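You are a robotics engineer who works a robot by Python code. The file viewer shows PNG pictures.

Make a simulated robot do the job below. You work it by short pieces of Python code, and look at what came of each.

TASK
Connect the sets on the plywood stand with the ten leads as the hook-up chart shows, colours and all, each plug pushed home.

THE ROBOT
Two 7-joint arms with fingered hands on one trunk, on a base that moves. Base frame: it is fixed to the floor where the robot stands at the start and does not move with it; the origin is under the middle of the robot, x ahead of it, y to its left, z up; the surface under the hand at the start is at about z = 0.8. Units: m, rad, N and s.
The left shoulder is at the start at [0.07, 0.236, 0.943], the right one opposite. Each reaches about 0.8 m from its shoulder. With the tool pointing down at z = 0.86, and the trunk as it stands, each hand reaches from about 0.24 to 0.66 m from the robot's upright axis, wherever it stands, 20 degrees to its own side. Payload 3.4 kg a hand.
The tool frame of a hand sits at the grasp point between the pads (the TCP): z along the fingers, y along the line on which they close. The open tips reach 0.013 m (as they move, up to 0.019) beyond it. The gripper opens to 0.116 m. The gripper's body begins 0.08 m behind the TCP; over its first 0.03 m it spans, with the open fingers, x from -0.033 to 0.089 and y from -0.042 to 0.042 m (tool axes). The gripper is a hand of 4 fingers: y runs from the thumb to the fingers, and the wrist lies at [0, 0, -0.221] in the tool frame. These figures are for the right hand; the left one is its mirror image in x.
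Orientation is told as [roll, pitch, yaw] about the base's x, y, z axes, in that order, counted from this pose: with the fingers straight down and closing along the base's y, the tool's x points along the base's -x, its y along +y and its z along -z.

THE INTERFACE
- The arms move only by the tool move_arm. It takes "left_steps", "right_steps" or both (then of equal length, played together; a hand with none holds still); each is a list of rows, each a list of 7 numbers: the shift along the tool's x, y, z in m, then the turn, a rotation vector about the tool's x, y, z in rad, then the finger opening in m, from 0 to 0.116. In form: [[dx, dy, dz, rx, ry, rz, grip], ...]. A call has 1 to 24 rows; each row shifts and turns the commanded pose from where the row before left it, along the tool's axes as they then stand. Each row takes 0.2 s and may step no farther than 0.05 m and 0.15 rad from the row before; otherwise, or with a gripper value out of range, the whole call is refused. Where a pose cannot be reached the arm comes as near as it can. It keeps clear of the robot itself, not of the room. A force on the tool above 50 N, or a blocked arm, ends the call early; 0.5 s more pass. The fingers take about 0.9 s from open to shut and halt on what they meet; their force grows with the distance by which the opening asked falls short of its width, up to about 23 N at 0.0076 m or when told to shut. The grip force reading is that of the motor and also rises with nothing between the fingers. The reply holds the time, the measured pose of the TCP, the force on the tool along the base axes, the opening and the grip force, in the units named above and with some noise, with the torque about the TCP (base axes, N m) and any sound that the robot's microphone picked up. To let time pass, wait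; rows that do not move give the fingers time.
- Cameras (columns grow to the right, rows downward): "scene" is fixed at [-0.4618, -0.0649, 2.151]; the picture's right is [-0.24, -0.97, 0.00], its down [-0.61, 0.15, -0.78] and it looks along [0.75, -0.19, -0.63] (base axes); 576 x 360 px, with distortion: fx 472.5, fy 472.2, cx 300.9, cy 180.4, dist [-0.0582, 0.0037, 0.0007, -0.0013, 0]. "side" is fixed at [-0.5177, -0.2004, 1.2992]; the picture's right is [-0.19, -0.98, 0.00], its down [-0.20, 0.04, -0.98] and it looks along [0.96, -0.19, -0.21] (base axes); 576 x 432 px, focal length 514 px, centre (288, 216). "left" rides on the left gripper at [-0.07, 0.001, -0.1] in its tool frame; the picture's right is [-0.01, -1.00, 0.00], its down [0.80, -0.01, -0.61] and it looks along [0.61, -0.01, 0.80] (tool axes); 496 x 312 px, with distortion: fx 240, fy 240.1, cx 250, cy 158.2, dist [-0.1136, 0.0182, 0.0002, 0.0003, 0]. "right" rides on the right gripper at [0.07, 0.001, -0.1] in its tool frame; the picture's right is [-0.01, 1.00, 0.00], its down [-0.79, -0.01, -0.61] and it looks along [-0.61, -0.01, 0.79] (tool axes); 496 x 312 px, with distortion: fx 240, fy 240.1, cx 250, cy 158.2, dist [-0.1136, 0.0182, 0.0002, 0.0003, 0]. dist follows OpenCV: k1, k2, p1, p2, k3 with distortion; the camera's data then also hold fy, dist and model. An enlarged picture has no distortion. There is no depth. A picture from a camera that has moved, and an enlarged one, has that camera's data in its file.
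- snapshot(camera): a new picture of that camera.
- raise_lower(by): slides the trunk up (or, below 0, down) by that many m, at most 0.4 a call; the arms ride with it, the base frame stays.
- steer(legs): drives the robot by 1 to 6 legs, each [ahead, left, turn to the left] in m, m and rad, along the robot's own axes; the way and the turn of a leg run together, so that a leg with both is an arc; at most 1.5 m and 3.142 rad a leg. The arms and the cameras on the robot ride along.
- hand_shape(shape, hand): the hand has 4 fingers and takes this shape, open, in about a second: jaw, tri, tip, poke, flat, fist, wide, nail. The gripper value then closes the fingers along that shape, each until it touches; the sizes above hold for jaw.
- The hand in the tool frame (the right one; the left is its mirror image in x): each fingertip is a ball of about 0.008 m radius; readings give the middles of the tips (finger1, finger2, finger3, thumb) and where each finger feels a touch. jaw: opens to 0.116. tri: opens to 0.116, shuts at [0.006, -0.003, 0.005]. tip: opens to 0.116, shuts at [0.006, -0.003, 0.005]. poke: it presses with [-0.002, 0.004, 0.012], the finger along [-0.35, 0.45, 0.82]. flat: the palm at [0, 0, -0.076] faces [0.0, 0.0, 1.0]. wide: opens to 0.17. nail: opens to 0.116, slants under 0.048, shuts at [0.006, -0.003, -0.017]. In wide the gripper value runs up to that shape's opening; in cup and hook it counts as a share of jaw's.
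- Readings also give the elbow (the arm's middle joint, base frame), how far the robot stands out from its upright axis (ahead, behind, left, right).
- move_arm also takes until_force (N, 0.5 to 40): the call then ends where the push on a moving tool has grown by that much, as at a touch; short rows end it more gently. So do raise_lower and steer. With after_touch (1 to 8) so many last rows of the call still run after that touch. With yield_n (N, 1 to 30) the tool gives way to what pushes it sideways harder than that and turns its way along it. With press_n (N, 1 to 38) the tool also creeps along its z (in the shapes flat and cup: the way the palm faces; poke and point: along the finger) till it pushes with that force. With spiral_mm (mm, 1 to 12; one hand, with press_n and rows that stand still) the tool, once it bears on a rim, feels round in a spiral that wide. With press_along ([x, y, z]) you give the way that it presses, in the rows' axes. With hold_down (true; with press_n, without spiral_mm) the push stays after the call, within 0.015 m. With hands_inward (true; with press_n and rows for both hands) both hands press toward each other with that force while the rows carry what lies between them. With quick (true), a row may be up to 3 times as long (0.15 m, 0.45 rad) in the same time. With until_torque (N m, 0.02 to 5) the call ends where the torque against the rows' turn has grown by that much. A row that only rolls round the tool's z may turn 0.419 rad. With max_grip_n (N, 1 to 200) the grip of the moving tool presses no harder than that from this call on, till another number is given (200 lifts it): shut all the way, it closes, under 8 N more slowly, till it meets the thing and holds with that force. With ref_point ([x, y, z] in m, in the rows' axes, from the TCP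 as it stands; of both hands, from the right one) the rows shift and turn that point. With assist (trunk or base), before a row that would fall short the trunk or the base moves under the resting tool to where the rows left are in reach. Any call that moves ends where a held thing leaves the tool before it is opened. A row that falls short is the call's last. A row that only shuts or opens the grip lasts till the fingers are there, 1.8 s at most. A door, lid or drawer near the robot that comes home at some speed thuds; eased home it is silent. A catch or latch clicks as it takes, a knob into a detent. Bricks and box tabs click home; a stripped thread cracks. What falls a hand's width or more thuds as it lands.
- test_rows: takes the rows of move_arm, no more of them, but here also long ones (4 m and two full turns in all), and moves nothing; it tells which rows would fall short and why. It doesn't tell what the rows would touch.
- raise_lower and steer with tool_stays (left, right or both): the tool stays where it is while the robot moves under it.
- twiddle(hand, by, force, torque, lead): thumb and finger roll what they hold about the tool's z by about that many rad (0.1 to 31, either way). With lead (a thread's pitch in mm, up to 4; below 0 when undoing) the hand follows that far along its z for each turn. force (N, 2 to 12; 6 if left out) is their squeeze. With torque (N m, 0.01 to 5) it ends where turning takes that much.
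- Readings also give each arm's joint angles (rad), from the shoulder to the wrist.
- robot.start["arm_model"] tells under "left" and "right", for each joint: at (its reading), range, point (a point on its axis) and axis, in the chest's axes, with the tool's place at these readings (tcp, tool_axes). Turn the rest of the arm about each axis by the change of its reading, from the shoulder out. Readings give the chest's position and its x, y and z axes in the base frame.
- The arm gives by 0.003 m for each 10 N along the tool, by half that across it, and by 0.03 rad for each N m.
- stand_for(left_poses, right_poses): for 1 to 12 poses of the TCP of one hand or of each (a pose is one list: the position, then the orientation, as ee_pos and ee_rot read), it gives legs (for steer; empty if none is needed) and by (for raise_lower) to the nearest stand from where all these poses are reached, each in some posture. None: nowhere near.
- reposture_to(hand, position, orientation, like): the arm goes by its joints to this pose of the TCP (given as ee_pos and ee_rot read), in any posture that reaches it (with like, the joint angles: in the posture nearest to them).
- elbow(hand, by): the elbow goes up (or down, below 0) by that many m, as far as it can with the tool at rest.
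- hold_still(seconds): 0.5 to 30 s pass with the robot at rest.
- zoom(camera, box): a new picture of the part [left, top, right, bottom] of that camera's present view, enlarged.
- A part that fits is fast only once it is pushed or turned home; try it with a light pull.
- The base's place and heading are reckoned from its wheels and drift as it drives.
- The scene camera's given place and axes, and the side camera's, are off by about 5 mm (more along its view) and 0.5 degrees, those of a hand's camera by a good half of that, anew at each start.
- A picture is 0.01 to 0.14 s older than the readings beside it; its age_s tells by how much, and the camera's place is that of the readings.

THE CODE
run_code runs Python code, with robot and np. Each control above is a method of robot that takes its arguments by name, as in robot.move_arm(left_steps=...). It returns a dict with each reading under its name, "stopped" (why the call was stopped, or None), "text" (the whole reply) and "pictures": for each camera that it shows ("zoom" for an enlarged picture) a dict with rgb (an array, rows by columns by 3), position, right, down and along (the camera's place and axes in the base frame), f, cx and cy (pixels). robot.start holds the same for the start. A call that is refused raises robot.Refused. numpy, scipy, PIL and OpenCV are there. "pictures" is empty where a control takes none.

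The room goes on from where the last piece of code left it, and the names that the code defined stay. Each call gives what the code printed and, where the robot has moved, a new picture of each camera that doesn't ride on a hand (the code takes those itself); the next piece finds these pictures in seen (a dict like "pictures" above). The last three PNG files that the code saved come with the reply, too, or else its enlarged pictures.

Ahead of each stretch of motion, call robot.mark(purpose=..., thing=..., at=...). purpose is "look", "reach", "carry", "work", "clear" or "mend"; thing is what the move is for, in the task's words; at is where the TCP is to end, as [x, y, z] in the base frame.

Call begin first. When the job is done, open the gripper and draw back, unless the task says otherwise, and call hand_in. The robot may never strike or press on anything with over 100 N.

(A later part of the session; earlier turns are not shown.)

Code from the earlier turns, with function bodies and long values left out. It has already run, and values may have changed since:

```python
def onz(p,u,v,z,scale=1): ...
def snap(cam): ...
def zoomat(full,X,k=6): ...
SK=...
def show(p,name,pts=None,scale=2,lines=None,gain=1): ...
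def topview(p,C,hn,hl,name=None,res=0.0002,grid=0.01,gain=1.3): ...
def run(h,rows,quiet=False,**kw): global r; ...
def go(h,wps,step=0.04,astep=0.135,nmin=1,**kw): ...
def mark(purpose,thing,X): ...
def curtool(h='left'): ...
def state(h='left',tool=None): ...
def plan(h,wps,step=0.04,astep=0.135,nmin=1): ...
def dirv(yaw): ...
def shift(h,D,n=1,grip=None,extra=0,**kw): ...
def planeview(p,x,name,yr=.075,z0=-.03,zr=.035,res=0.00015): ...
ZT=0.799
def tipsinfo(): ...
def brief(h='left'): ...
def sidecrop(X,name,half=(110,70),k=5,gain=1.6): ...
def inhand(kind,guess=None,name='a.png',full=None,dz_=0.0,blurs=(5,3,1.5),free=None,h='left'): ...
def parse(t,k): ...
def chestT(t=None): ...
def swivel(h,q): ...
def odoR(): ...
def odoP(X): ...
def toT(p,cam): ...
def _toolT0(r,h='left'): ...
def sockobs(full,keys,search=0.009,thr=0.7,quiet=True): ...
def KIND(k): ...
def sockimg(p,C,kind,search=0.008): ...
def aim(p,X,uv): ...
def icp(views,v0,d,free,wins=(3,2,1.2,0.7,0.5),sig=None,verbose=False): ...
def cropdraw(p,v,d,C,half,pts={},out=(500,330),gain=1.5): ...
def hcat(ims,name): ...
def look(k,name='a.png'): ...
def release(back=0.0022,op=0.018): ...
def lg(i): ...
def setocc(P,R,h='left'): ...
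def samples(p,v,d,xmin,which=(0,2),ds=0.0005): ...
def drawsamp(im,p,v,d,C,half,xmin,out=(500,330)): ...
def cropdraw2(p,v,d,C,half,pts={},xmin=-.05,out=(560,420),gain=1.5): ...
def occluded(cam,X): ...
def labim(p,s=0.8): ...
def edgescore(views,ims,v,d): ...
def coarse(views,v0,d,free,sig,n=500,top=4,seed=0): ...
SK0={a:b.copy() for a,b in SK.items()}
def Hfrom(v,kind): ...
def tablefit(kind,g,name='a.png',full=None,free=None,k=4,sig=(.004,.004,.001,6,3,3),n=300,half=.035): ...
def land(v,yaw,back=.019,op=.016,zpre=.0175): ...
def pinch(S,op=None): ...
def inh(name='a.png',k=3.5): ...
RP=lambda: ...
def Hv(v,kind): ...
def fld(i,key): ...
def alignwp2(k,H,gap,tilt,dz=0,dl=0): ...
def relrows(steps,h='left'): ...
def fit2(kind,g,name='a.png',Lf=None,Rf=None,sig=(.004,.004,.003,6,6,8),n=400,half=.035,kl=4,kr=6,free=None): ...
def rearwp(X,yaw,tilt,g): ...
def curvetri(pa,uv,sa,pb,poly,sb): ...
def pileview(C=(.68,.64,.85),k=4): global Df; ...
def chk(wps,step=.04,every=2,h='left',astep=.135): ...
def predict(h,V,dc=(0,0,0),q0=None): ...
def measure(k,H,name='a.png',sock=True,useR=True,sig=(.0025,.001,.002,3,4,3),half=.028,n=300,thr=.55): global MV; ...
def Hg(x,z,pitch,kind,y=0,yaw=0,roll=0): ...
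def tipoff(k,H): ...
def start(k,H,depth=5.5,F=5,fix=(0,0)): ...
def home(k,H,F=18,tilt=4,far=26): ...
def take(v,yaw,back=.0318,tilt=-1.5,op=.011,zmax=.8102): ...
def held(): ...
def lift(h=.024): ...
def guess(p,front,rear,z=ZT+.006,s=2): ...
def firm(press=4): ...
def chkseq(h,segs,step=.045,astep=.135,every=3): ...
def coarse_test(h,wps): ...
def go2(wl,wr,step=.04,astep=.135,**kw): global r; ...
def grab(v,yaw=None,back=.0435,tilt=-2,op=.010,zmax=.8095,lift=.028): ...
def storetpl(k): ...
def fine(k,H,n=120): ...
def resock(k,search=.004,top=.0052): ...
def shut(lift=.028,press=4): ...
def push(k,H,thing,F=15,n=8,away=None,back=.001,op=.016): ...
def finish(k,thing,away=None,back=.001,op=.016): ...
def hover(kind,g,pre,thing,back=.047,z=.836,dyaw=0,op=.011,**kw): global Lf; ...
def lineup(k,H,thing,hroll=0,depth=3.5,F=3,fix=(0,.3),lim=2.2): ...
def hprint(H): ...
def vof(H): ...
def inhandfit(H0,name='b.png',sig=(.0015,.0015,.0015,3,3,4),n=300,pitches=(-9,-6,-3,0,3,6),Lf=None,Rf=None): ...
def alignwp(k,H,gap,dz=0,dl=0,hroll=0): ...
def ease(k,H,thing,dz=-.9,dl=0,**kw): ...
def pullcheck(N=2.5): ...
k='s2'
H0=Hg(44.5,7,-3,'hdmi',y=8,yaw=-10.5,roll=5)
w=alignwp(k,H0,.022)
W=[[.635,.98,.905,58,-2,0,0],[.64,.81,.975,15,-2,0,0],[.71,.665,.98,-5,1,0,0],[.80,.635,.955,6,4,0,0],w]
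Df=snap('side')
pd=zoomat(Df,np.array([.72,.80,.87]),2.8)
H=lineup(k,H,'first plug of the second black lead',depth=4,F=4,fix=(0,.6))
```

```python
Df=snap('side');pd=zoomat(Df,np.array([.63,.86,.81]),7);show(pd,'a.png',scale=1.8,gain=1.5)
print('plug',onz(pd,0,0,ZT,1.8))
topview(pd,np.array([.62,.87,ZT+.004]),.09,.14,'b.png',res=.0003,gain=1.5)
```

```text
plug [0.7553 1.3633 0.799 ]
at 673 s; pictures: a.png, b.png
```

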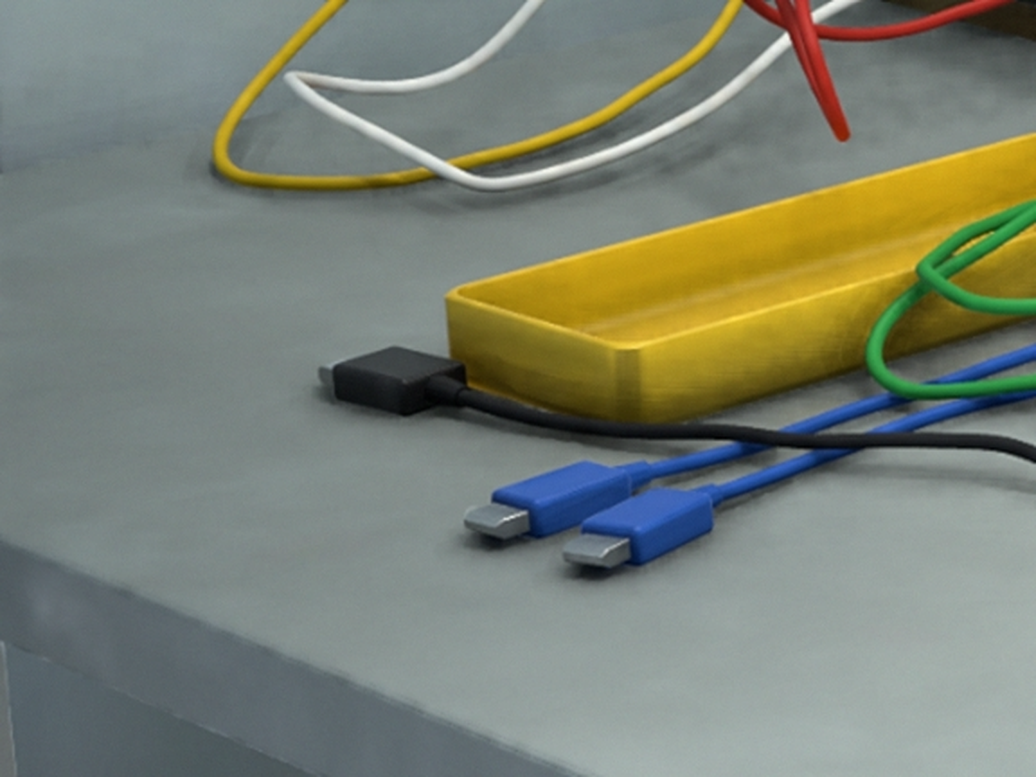

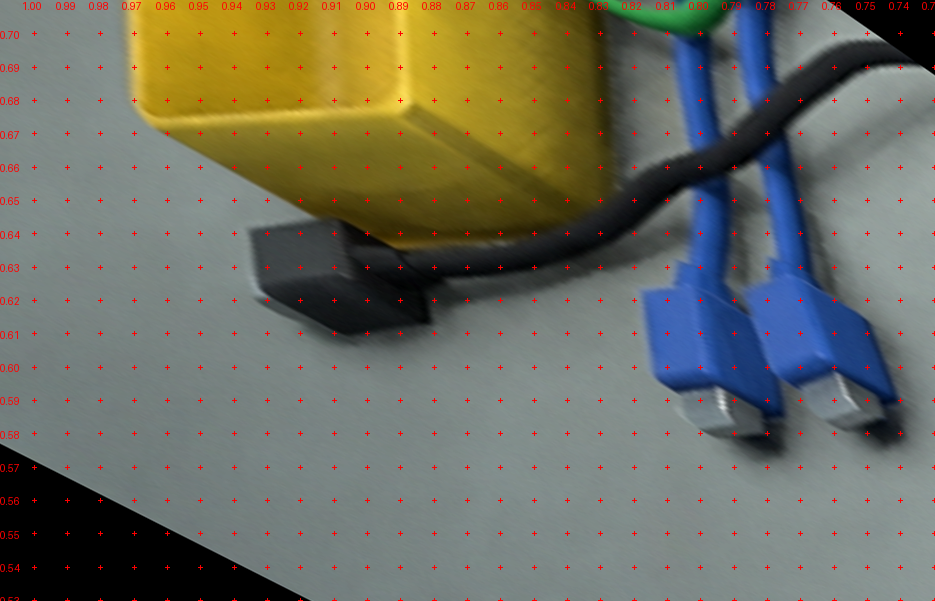

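```python
mark('reach','second plug of the second black lead',[.665,.755,.82])
W=[[.884,.632,.968,13,4,0,.016],[.80,.65,.985,35,0,0,.016],[.70,.72,.93,95,-8,0,.016],[.665,.755,.862,120,-12,0,.016]]
chk(W,every=5)
go('left',W,max_grip_n=22)
Lf=snap('left');show(Lf,'a.png',scale=2.2,gain=1.4)
Df=snap('side');pd=zoomat(Df,np.array([.65,.76,.81]),7);show(pd,'b.png',scale=1.8,gain=1.5)
```

```text
16 every row is in reach
left fingertips at the last pose, as now bent (base frame): [[1.011, -0.051, 0.871], [1.023, -0.016, 0.863], [0.993, -0.005, 0.863], [0.981, -0.04, 0.871]]
[[ 0.89  0.63  0.96  0.67  0.87  1.19  0.    1.27  0.23 -1.49  1.27  1.22 -1.47 -0.32]
 [ 0.77  0.66  0.98  0.65  0.94  1.18  0.    1.18  0.48 -1.41  1.81  1.26 -1.61  0.54]
 [ 0.71  0.71  0.94  0.6   1.    1.15  0.    0.99  0.73 -1.37  2.07  1.15 -1.49  1.19]
 [ 0.66  0.76  0.86  0.53  1.04  1.14  0.    0.7   0.98 -1.4   2.17  0.82 -1.18  1.73]]
t677.2 [0.6639 0.7595 0.8602] [120.2 -12.2  -0.1] F [-0.3  0.1 -1.1] mean  gap 0.0157 gf 0.1 elb [0.52 1.05 1.14] stop:  ['stops so far: 1, the hardest at 65 N']
at 677 s; pictures: scene, side, a.png, b.png
```

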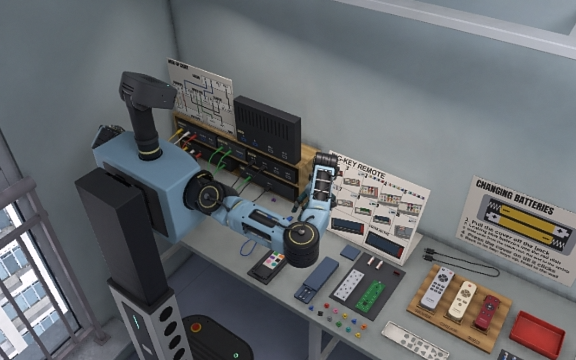

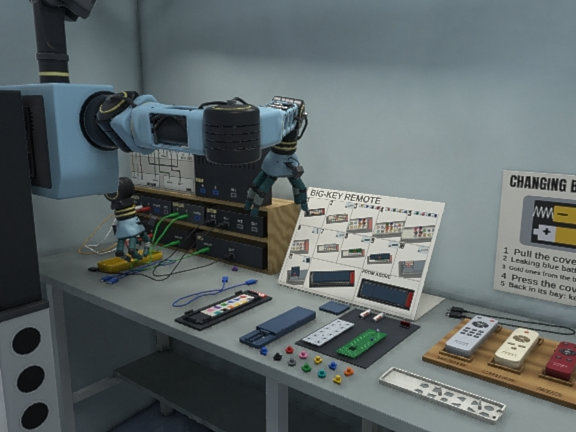

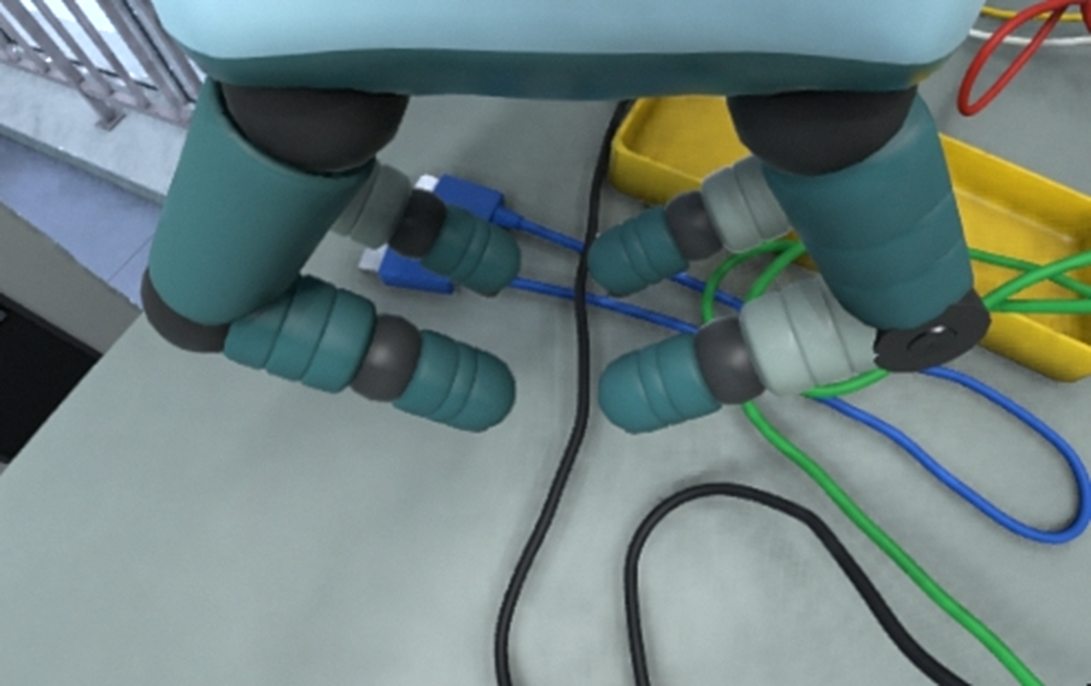

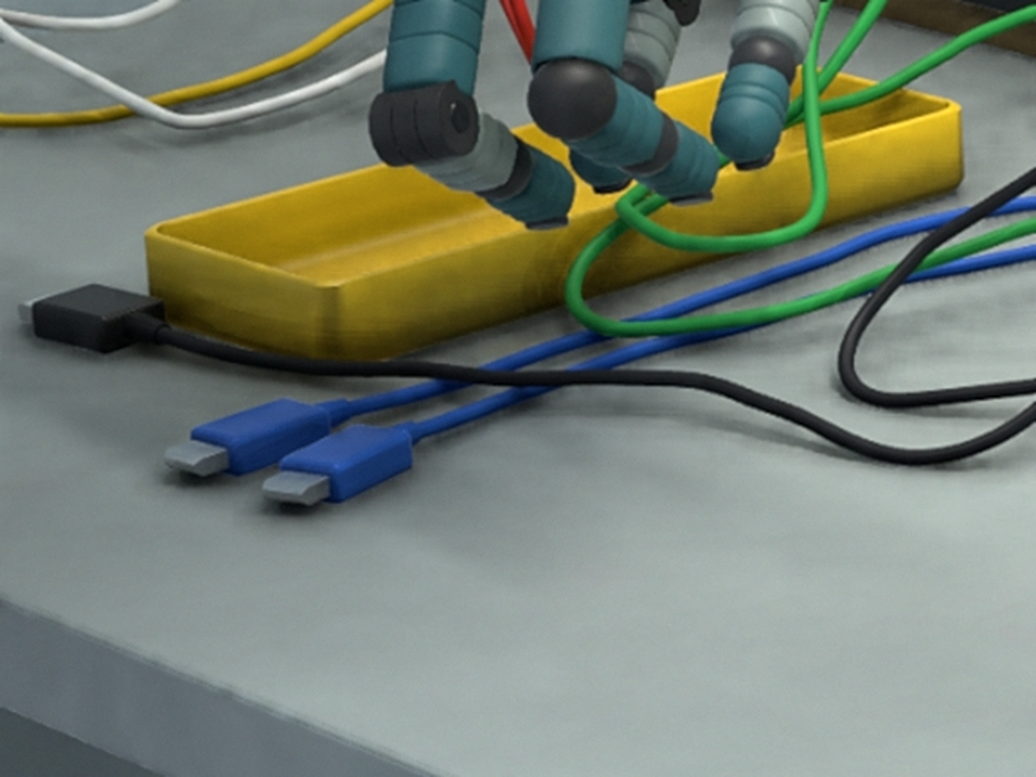

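```python
polyD=[(160,333),(220,350),(300,365),(400,369),(500,377),(600,377),(700,381),(780,408),(850,442),(915,457),(980,440),(1036,408)]
for uv in [(600,190),(588,250),(580,300),(584,360),(580,430),(556,495),(522,570),(502,650)]:
    X,e=curvetri(Lf,uv,2.2,pd,polyD,1.8);print(uv,np.round(X,4),np.round(e[0],4),np.round(onz(Lf,*uv,.805,2.2),4))
```

```text
(600, 190) [0.6447 0.8304 0.8026] 0.0001 [0.6454 0.8284 0.805 ]
(588, 250) [0.6548 0.8011 0.8047] 0.0 [0.6549 0.8009 0.805 ]
(580, 300) [0.6627 0.7805 0.806 ] 0.0 [0.6625 0.781  0.805 ]
(584, 360) [0.6746 0.7613 0.8069] 0.0003 [0.6745 0.7619 0.805 ]
(580, 430) [0.6852 0.7397 0.8078] 0.0002 [0.6848 0.7406 0.805 ]
(556, 495) [0.6885 0.7195 0.8061] 0.0 [0.6884 0.7197 0.805 ]
(522, 570) [0.6907 0.6966 0.803 ] 0.0002 [0.6907 0.6967 0.805 ]
(502, 650) [0.6969 0.6757 0.8006] 0.0001 [0.6968 0.6762 0.805 ]
at 677 s; pictures: none, as the robot has not moved
```

```python
S=np.array([.679,.753])
go('left',[[S[0],S[1],.83,119,-12,0,.014],[S[0],S[1],.818,119,-12,0,.012]],step=.014,quiet=True);pinch(S);tipsinfo();inh('b.png',1.6)
shift('left',[0,0,0],n=1,grip=0,press_n=2,max_grip_n=22,extra=2)
mark('carry','second plug of the second black lead',[.628,.545,.815])
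go('left',[[.672,.757,.85,117,-12,0,0]],step=.015)
inh('a.png',1.4)
```

```text
t680.6 [0.6802 0.7539 0.8078] [119.  -11.9  -0.1] F [-0.1 -0.   2.2] mean  gap 0.0118 gf 0.0 elb [0.53 1.03 1.12] stop: stopped in row 6 (left hand): the force on the tool changed by as much as was asked; the c ['stops so far: 1, the hardest at 65 N']
   tips [[-0.0191, 0.0132, -0.0172], [0.0187, 0.0141, -0.0182], [0.0194, -0.0138, -0.0177], [-0.0186, -0.0139, -0.0172]] touch [None, [0.0228, 0.0119, -0.0095], [0.0232, -0.0115, -0.0089], None]
t682.1 [0.6794 0.7545 0.8086] [119.  -11.9  -0. ] F [-0.1 -0.1  1. ] mean [-0.1  0.   1.8] gap 0.0 gf 10.2 elb [0.53 1.03 1.12] stop:  ['stops so far: 1, the hardest at 65 N']
t683.5 [0.6717 0.7556 0.8495] [116.8 -11.8  -0.1] F [-0.1  0.3  0.3] mean  gap 0.0 gf 21.8 elb [0.53 1.04 1.13] stop:  ['stops so far: 1, the hardest at 65 N']
at 686 s; pictures: scene, side, b.png, a.png
```

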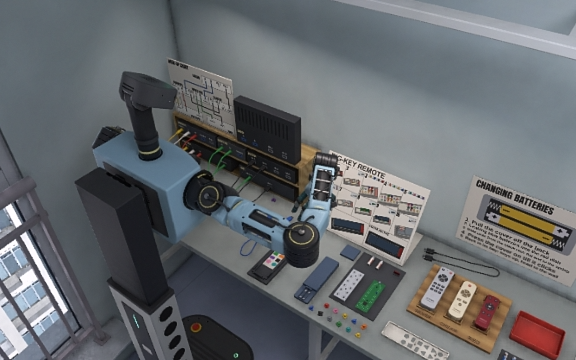

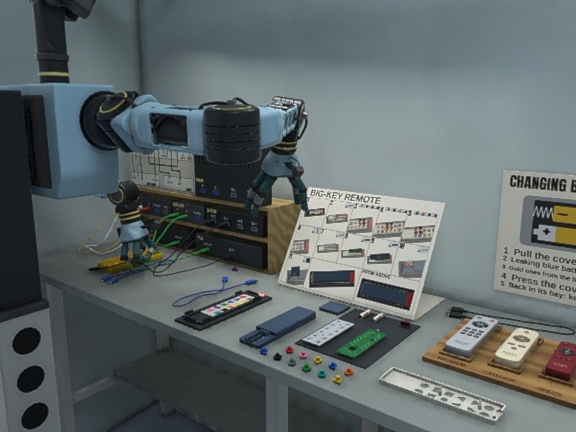

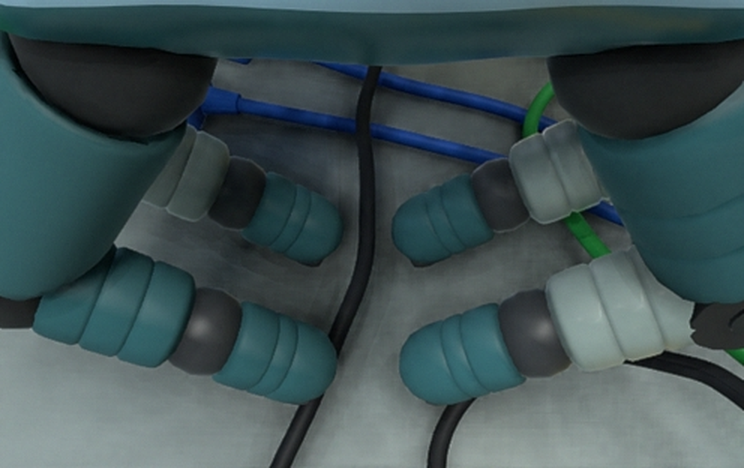

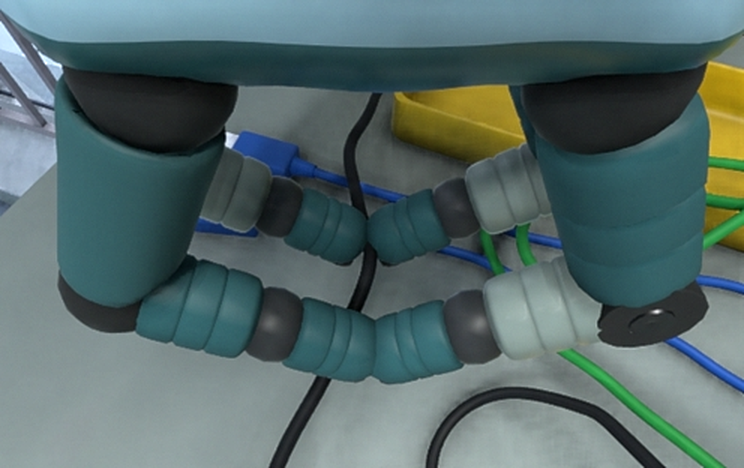

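```python
W=[[.655,.765,.925,112,-15,0,0],[.645,.71,.945,105,-15,0,0],[.635,.62,.90,98,-13,0,0],[.628,.55,.818,95,-10,0,0]]
go('left',W,step=.02)
Lf=snap('left');show(Lf,'a.png',scale=2.2,gain=1.4)
Df=snap('side');pd=zoomat(Df,np.array([.65,.70,.81]),5);show(pd,'b.png',scale=1.8,gain=1.5)
```

```text
t692.4 [0.63   0.55   0.8173] [ 94.9 -10.   -0. ] F [ 0.1  0.2 -0.1] mean  gap 0.0 gf 22.3 elb [0.6  0.87 1.07] stop:  ['stops so far: 1, the hardest at 65 N']
at 695 s; pictures: scene, side, a.png, b.png
```

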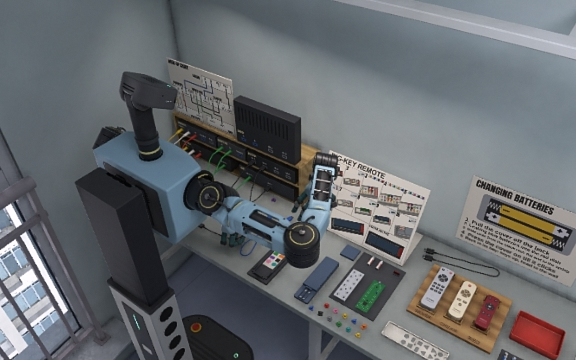

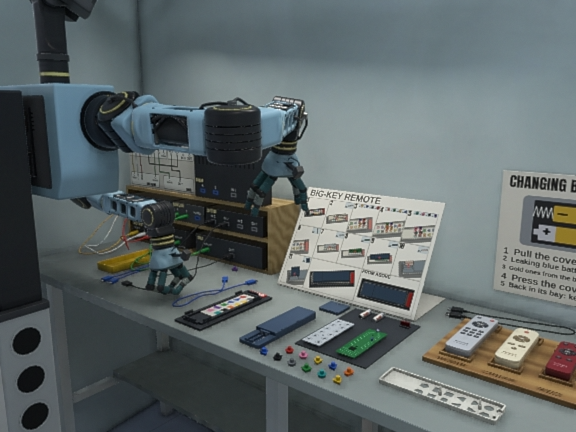

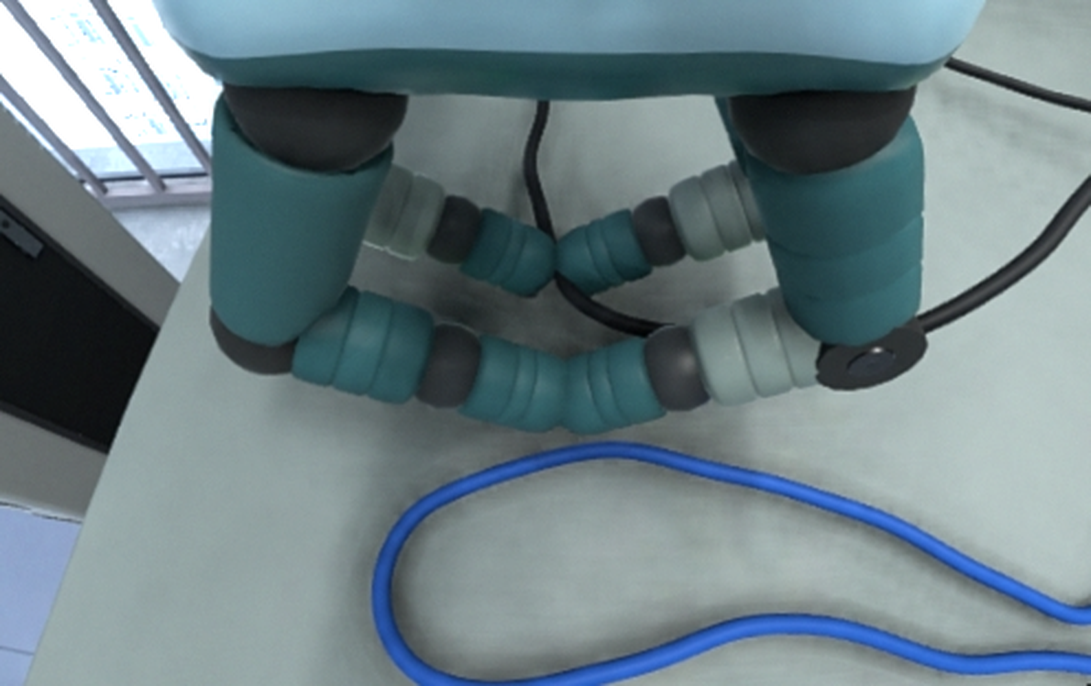

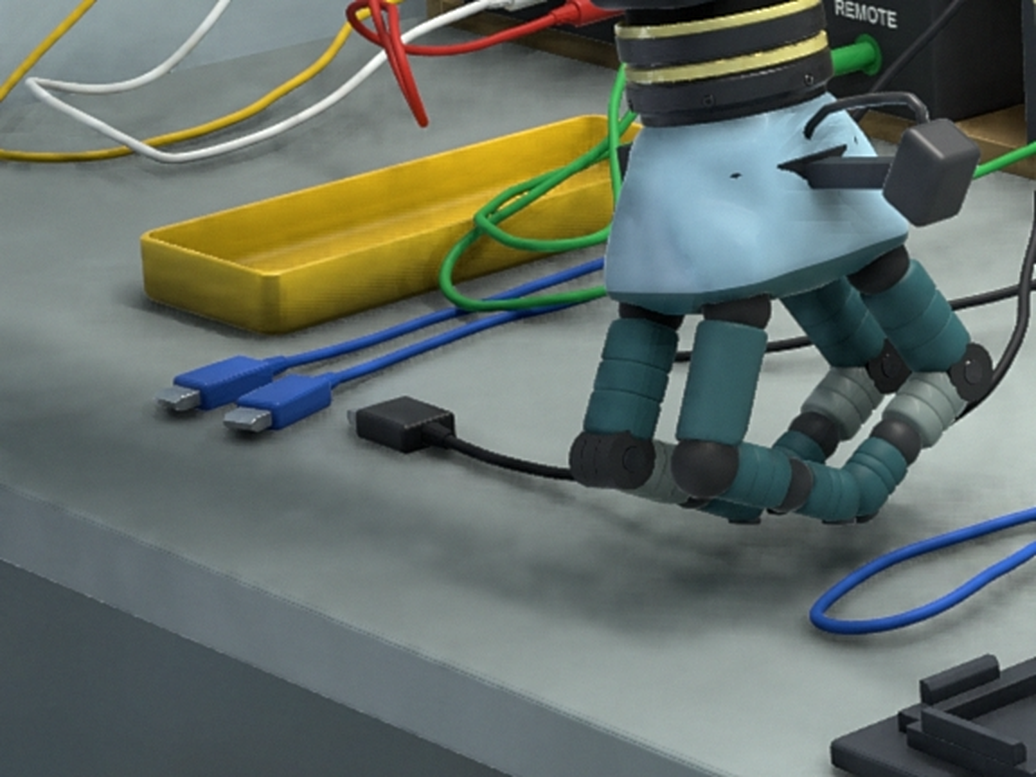

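```python
mark('clear','second plug of the second black lead',[.62,.58,.85])
shift('left',[0,0,-.005],n=1,grip=.014,quiet=True)
go('left',[[.628,.556,.835,95,-8,0,.014]],step=.02,quiet=True)
Df=snap('side');pd=zoomat(Df,np.array([.62,.70,.81]),9);show(pd,'c.png',scale=1.8,gain=1.5)
Sf=snap('scene');ps=zoomat(Sf,np.array([.62,.68,.81]),9);show(ps,'a.png',scale=1.8,gain=1.3)
topview(ps,np.array([.62,.68,ZT+.005]),.06,.08,'b.png',res=.00025,gain=1.3)
```

```text
at 698 s; pictures: scene, side, c.png, a.png, b.png
```

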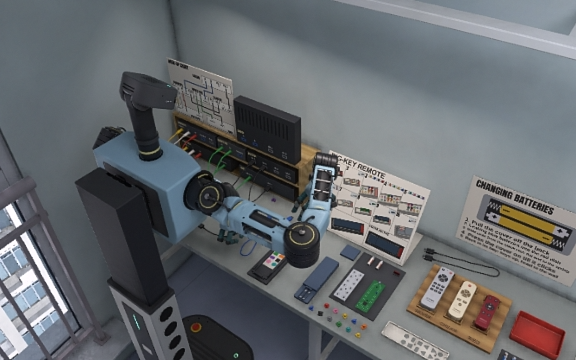

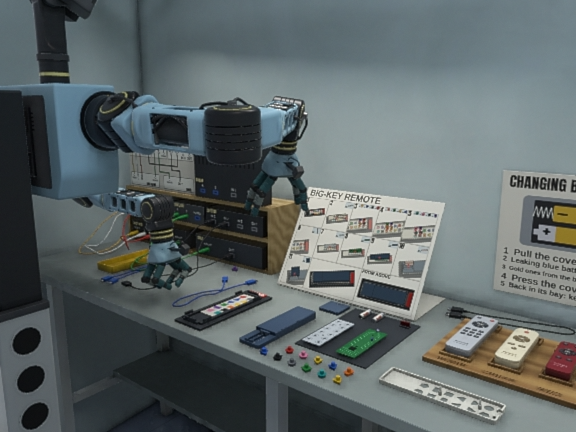

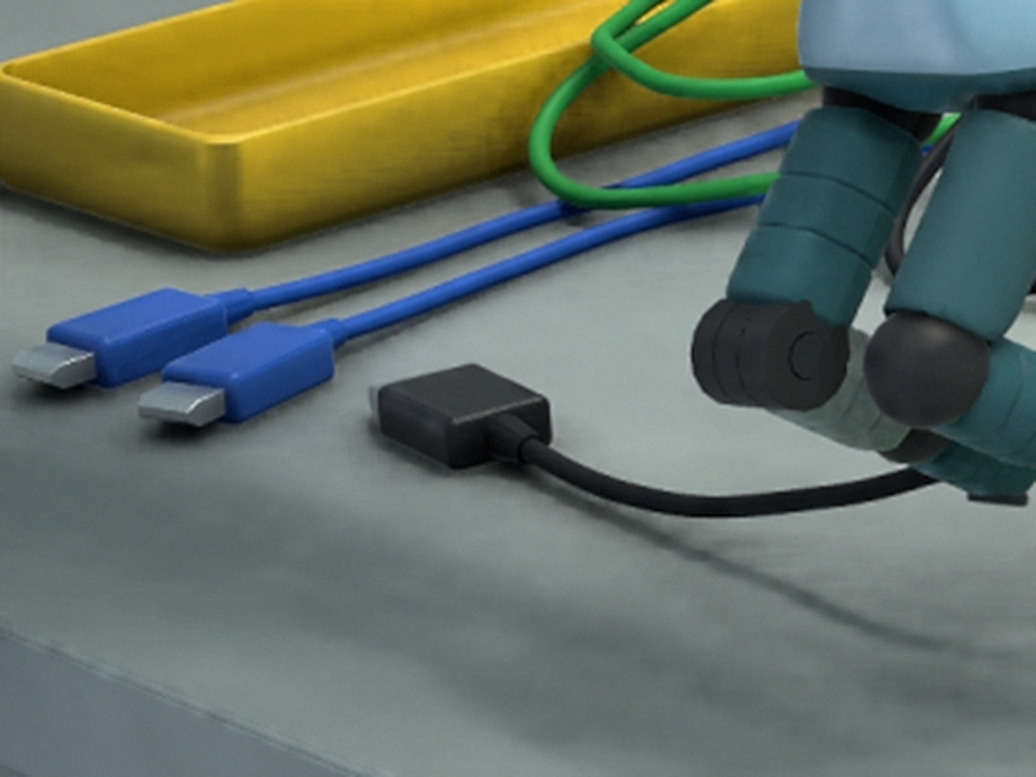

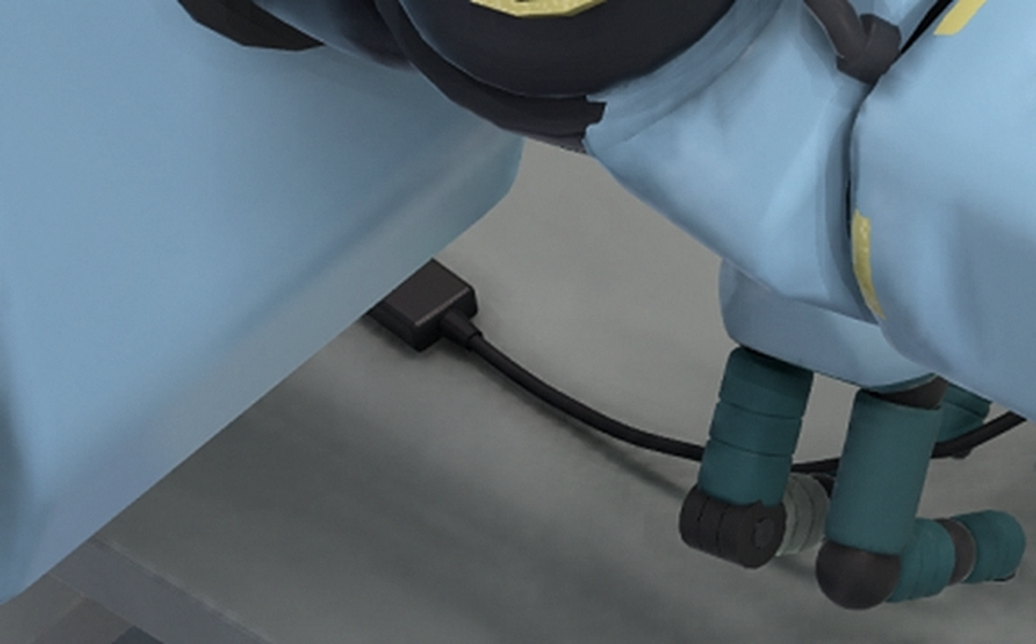

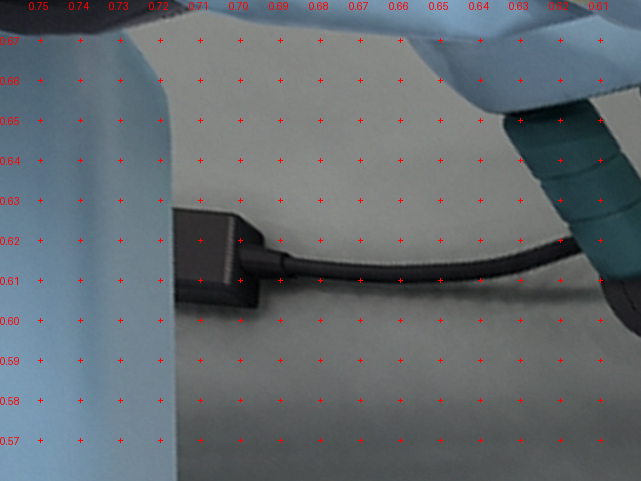

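```python
brief();Lf=snap('left');show(Lf,'a.png',scale=2.2,gain=1.4)
pd=zoomat(Df,np.array([.65,.56,.83]),9);show(pd,'c.png',scale=1.6,gain=1.5)
```

```text
t697.8 [0.6263 0.5552 0.8349] [94.9 -7.9  0.2] F [ 0.4 -0.1  0.1] mean  gap 0.0138 gf 0.1 elb [0.6  0.87 1.07] stop:  ['stops so far: 1, the hardest at 65 N']
at 698 s; pictures: a.png, c.png
```

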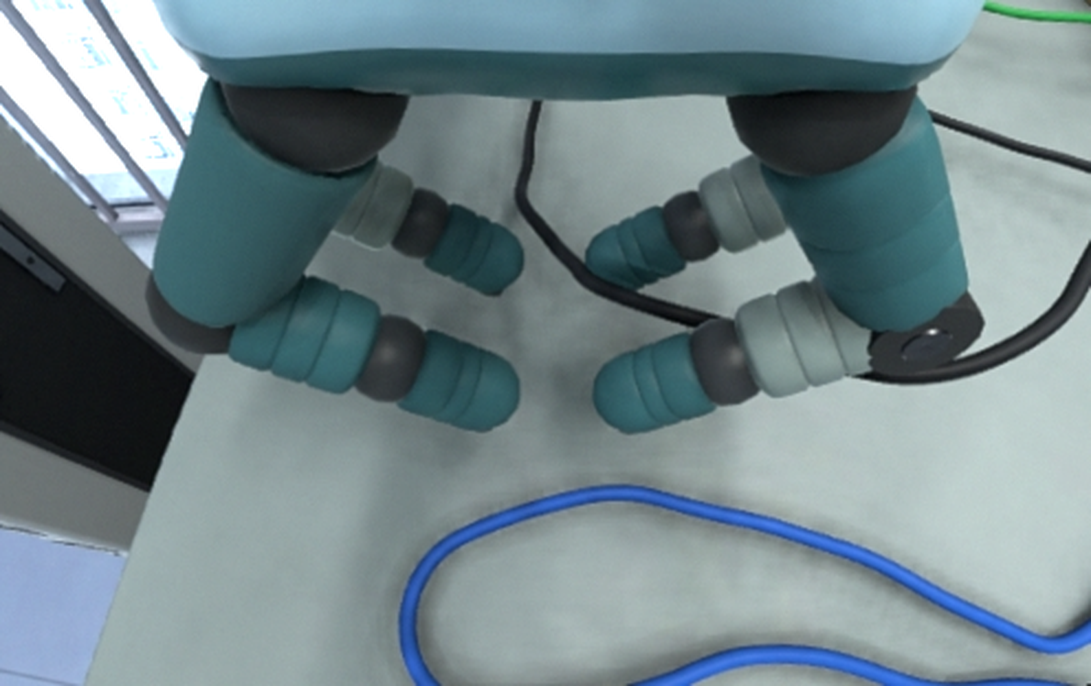

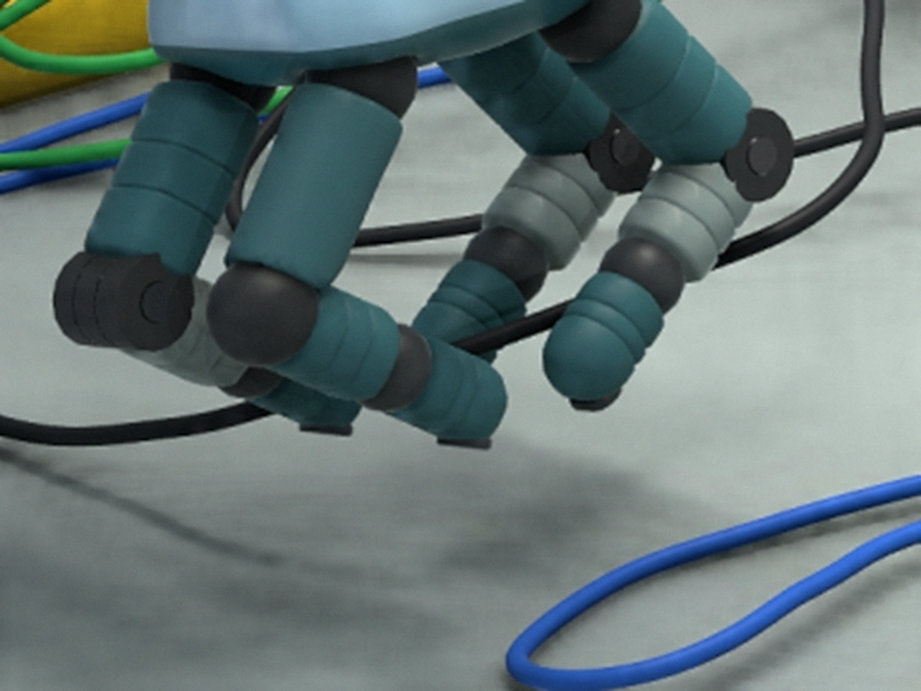

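```python
mark('reach','second plug of the second black lead',[.612,.68,.808])
go('left',[[.630,.580,.845,95,-6,0,.014],[.625,.62,.868,92,-3,0,.012],[.615,.665,.862,90,-2,0,.011]],step=.02)
Lf=snap('left');show(Lf,'a.png',scale=2.2,gain=1.4)
Df=snap('side');pd=zoomat(Df,np.array([.65,.66,.82]),6);show(pd,'c.png',scale=1.6,gain=1.5)
topview(zoomat(Lf,np.array([.62,.68,.804]),1.5),np.array([.62,.68,ZT+.005]),.06,.08,'b.png',res=.0002,gain=1.4)
```

```text
t699.7 [0.6151 0.6628 0.8609] [90.2 -2.2 -0.2] F [ 0.1 -0.3  1.1] mean  gap 0.0111 gf 0.0 elb [0.59 0.95 1.1 ] stop:  ['stops so far: 1, the hardest at 65 N']
at 700 s; pictures: scene, side, a.png, c.png, b.png
```

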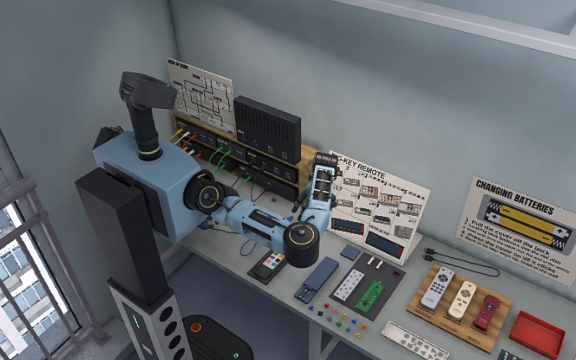

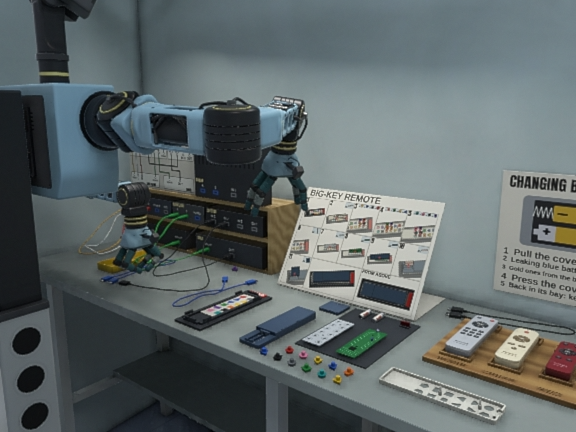

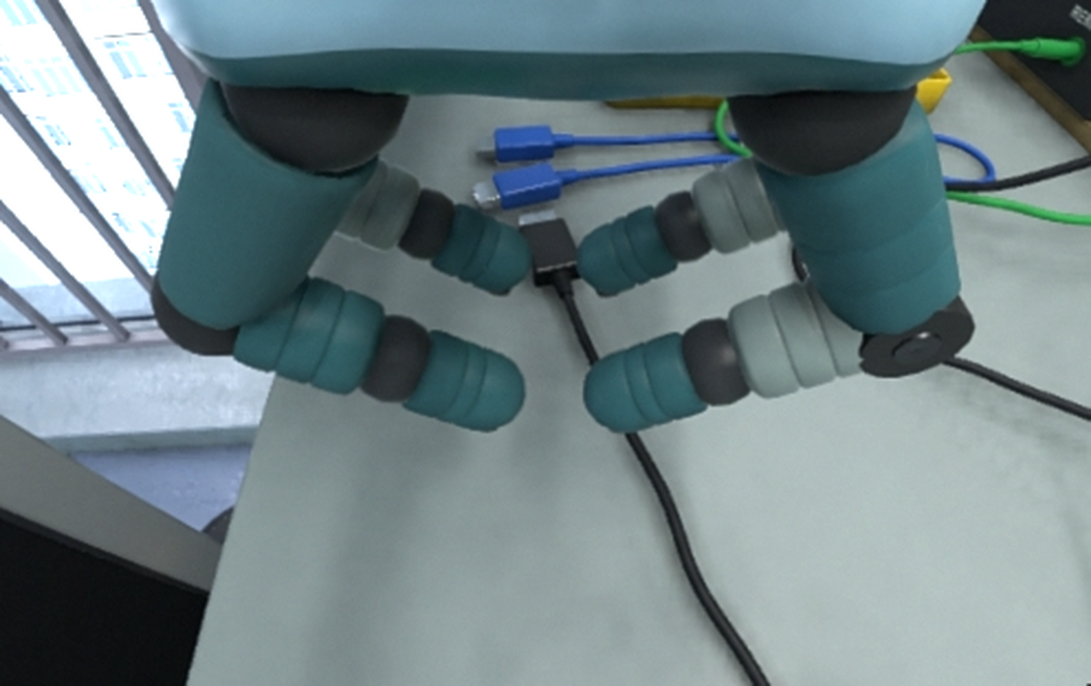

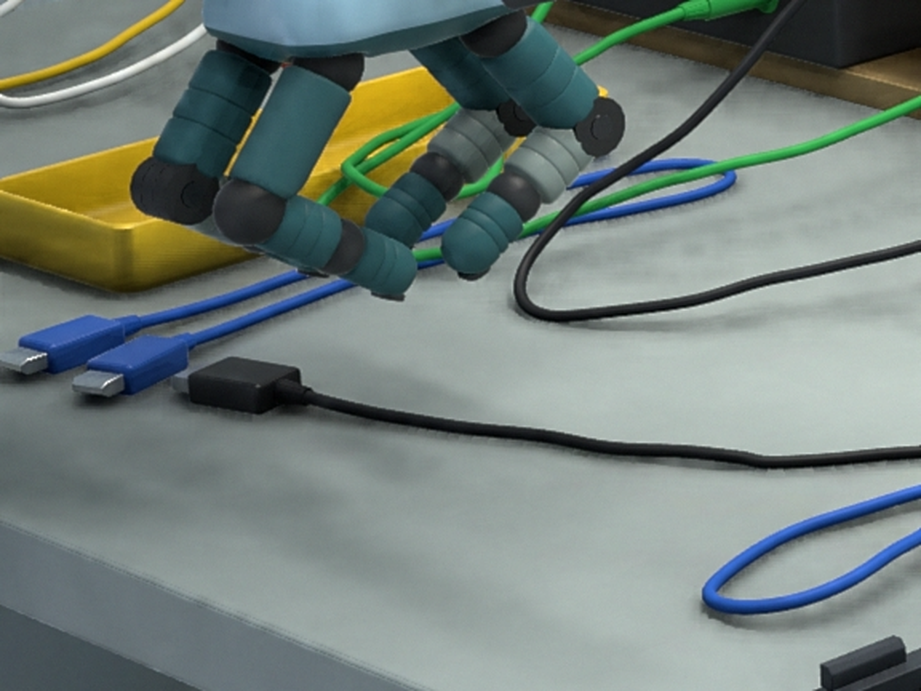

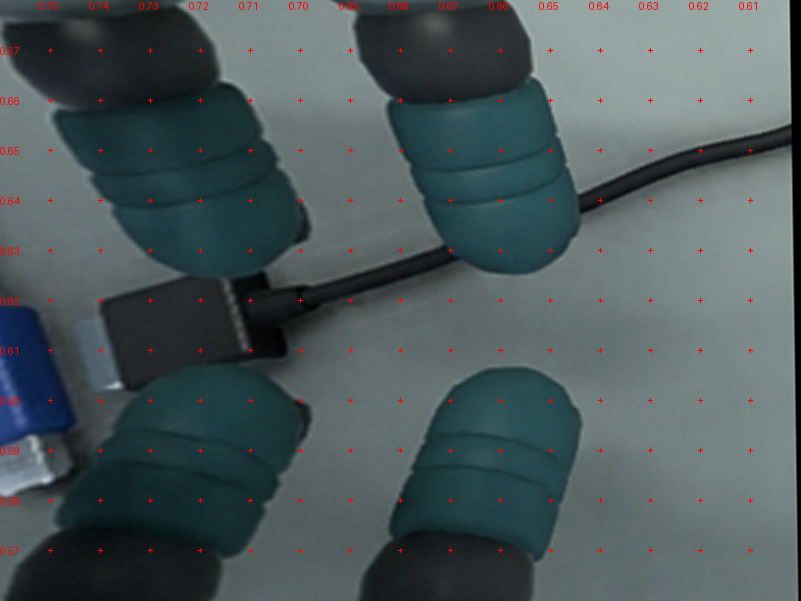

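```python
g=[.611,.733,104.];S=np.array([g[0],g[1],0])-.047*dirv(g[2])
go('left',[[S[0],S[1],.836,109,-2,0,.011]],step=.018,astep=.1)
v=tablefit('hdmi',g,name='b.png',sig=(.003,.003,.001,4,3,3),n=200)
if grab(v,yaw=110,back=.0445,zmax=.8102): shut()
```

```text
t701.1 [0.622  0.6897 0.8377] [108.7  -1.9   0.2] F [0.6 0.2 0.5] mean  gap 0.0111 gf 0.0 elb [0.57 0.97 1.1 ] stop:  ['stops so far: 1, the hardest at 65 N']
on table [  0.611    0.7373   0.8038 104.9929   0.       0.    ] [(129, 0.1, -0.03)] 0.4
t704.0 [0.6218 0.6939 0.8071] [110.2  -1.9  -0.3] F [ 0.2 -0.2  2. ] mean  gap 0.01 gf 0.0 elb [0.56 0.97 1.09] stop: stopped in row 6 (left hand): the force on the tool changed by as much as was asked; the c ['stops so far: 1, the hardest at 65 N']
   tips [[-0.0184, 0.0132, -0.0174], [0.019, 0.0128, -0.0169], [0.0188, -0.0133, -0.0173], [-0.0188, -0.0127, -0.0179]] touch [None, [0.0229, 0.0101, -0.0074], [0.0237, -0.0099, -0.0092], None]
t705.4 [0.6234 0.6943 0.8076] [110.1  -2.   -0.4] F [0.2 1.3 4.1] mean [-0.1  0.3  4.6] gap 0.0 gf 21.7 elb [0.56 0.97 1.08] stop:  ['stops so far: 1, the hardest at 65 N']
t706.7 [0.6218 0.6952 0.8351] [110.1  -2.1  -0.4] F [-0.4  0.2 -0.4] mean  gap 0.0 gf 22.2 elb [0.56 0.98 1.1 ] stop:  ['stops so far: 1, the hardest at 65 N']
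   tips [[-0.0188, 0.0066, -0.0155], [0.019, 0.0062, -0.017], [0.0191, -0.0042, -0.0164], [-0.0185, -0.0052, -0.0157]] touch None
at 707 s; pictures: scene, side, b.png, a.png
```

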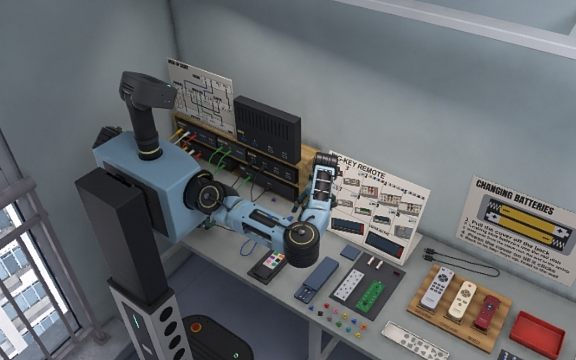

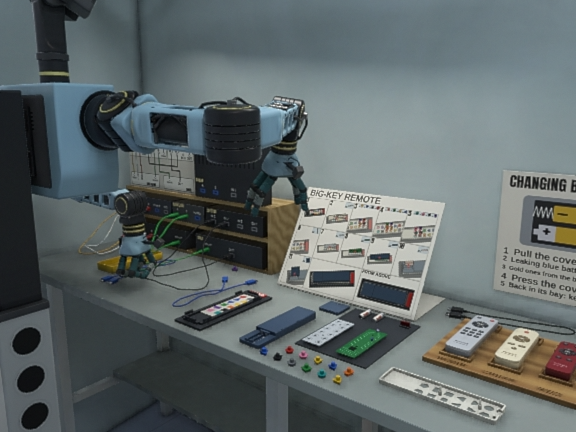

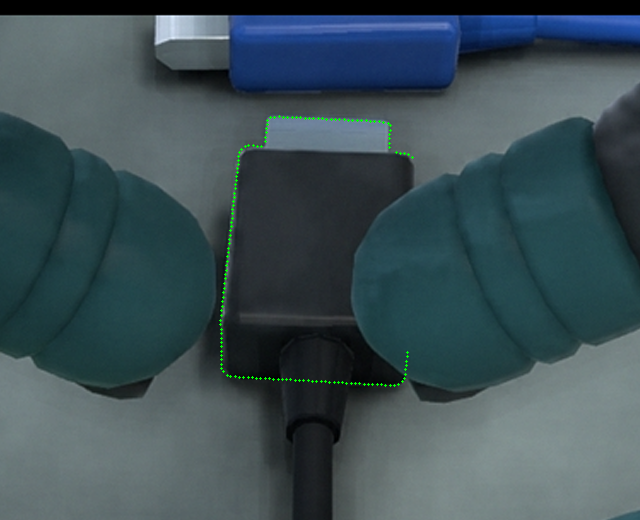

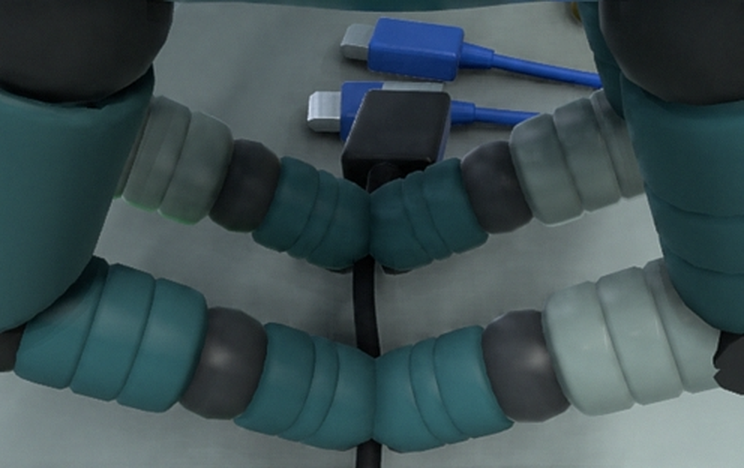

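```python
k='cO';SK0[k]=np.array([0.9288,0.9372,0.9336]);SK[k]=SK0[k].copy();H0=Hg(44,6.5,-3,'hdmi',y=9,yaw=-12,roll=2)
w=alignwp(k,H0,.022);w[2]-=.003;w[4]=5;w[1]+=.003;print(np.round(w,3))
mark('carry','second plug of the second black lead',w)
W=[[.64,.73,.895,98,-2,0,0],[.70,.82,.965,65,0,0,0],[.775,.915,.97,30,3,0,0],[.825,.936,.945,15,5,0,0],w]
chk(W,every=5)
go('left',W,step=.028)
H,v=measure(k,H0,sig=(.002,.0015,.002,2,3,10),n=500);storetpl(k)
Df=snap('side');pd=zoomat(Df,np.array([.76,.80,.88]),3);show(pd,'c.png',scale=1.8,gain=1.4)
```

```text
[ 0.853  0.938  0.935 13.283  5.     0.     0.   ]
15 every row is in reach
left fingertips at the last pose, as now bent (base frame): [[1.233, -0.02, 0.93], [1.263, -0.043, 0.934], [1.27, -0.034, 0.934], [1.239, -0.012, 0.93]]
[[ 0.63  0.7   0.85  0.56  0.99  1.1   0.    0.74  0.69 -1.53  2.11  0.76 -1.45  1.72]
 [ 0.69  0.8   0.96  0.55  1.06  1.19  0.    1.03  1.06 -1.4   2.28  1.18 -1.51  0.86]
 [ 0.76  0.91  0.97  0.51  1.08  1.23  0.    1.11  1.25 -1.38  2.05  1.28 -1.41 -0.17]]
t710.7 [0.854  0.9328 0.9342] [13.4  4.6  0.4] F [ 0.1  0.  -0.3] mean  gap 0.0 gf 22.3 elb [0.55 1.06 1.21] stop:  ['stops so far: 1, the hardest at 65 N']
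socket off prior by [ 1.3 -0.8  0.5]
right cam socket off (mm) [0.3 1.2] 0.79
in hand [44.2  9.7  6.9] [-12.8  -1.8   0.1] | world ang [0.6 2.6 1.5] | socket-tip (ahead,left,up) [21.8  2.   2.8] [(121, 0.07, -0.01), (122, 0.22, 0.07)] 0.92
at 711 s; pictures: scene, side, a.png, c.png
```

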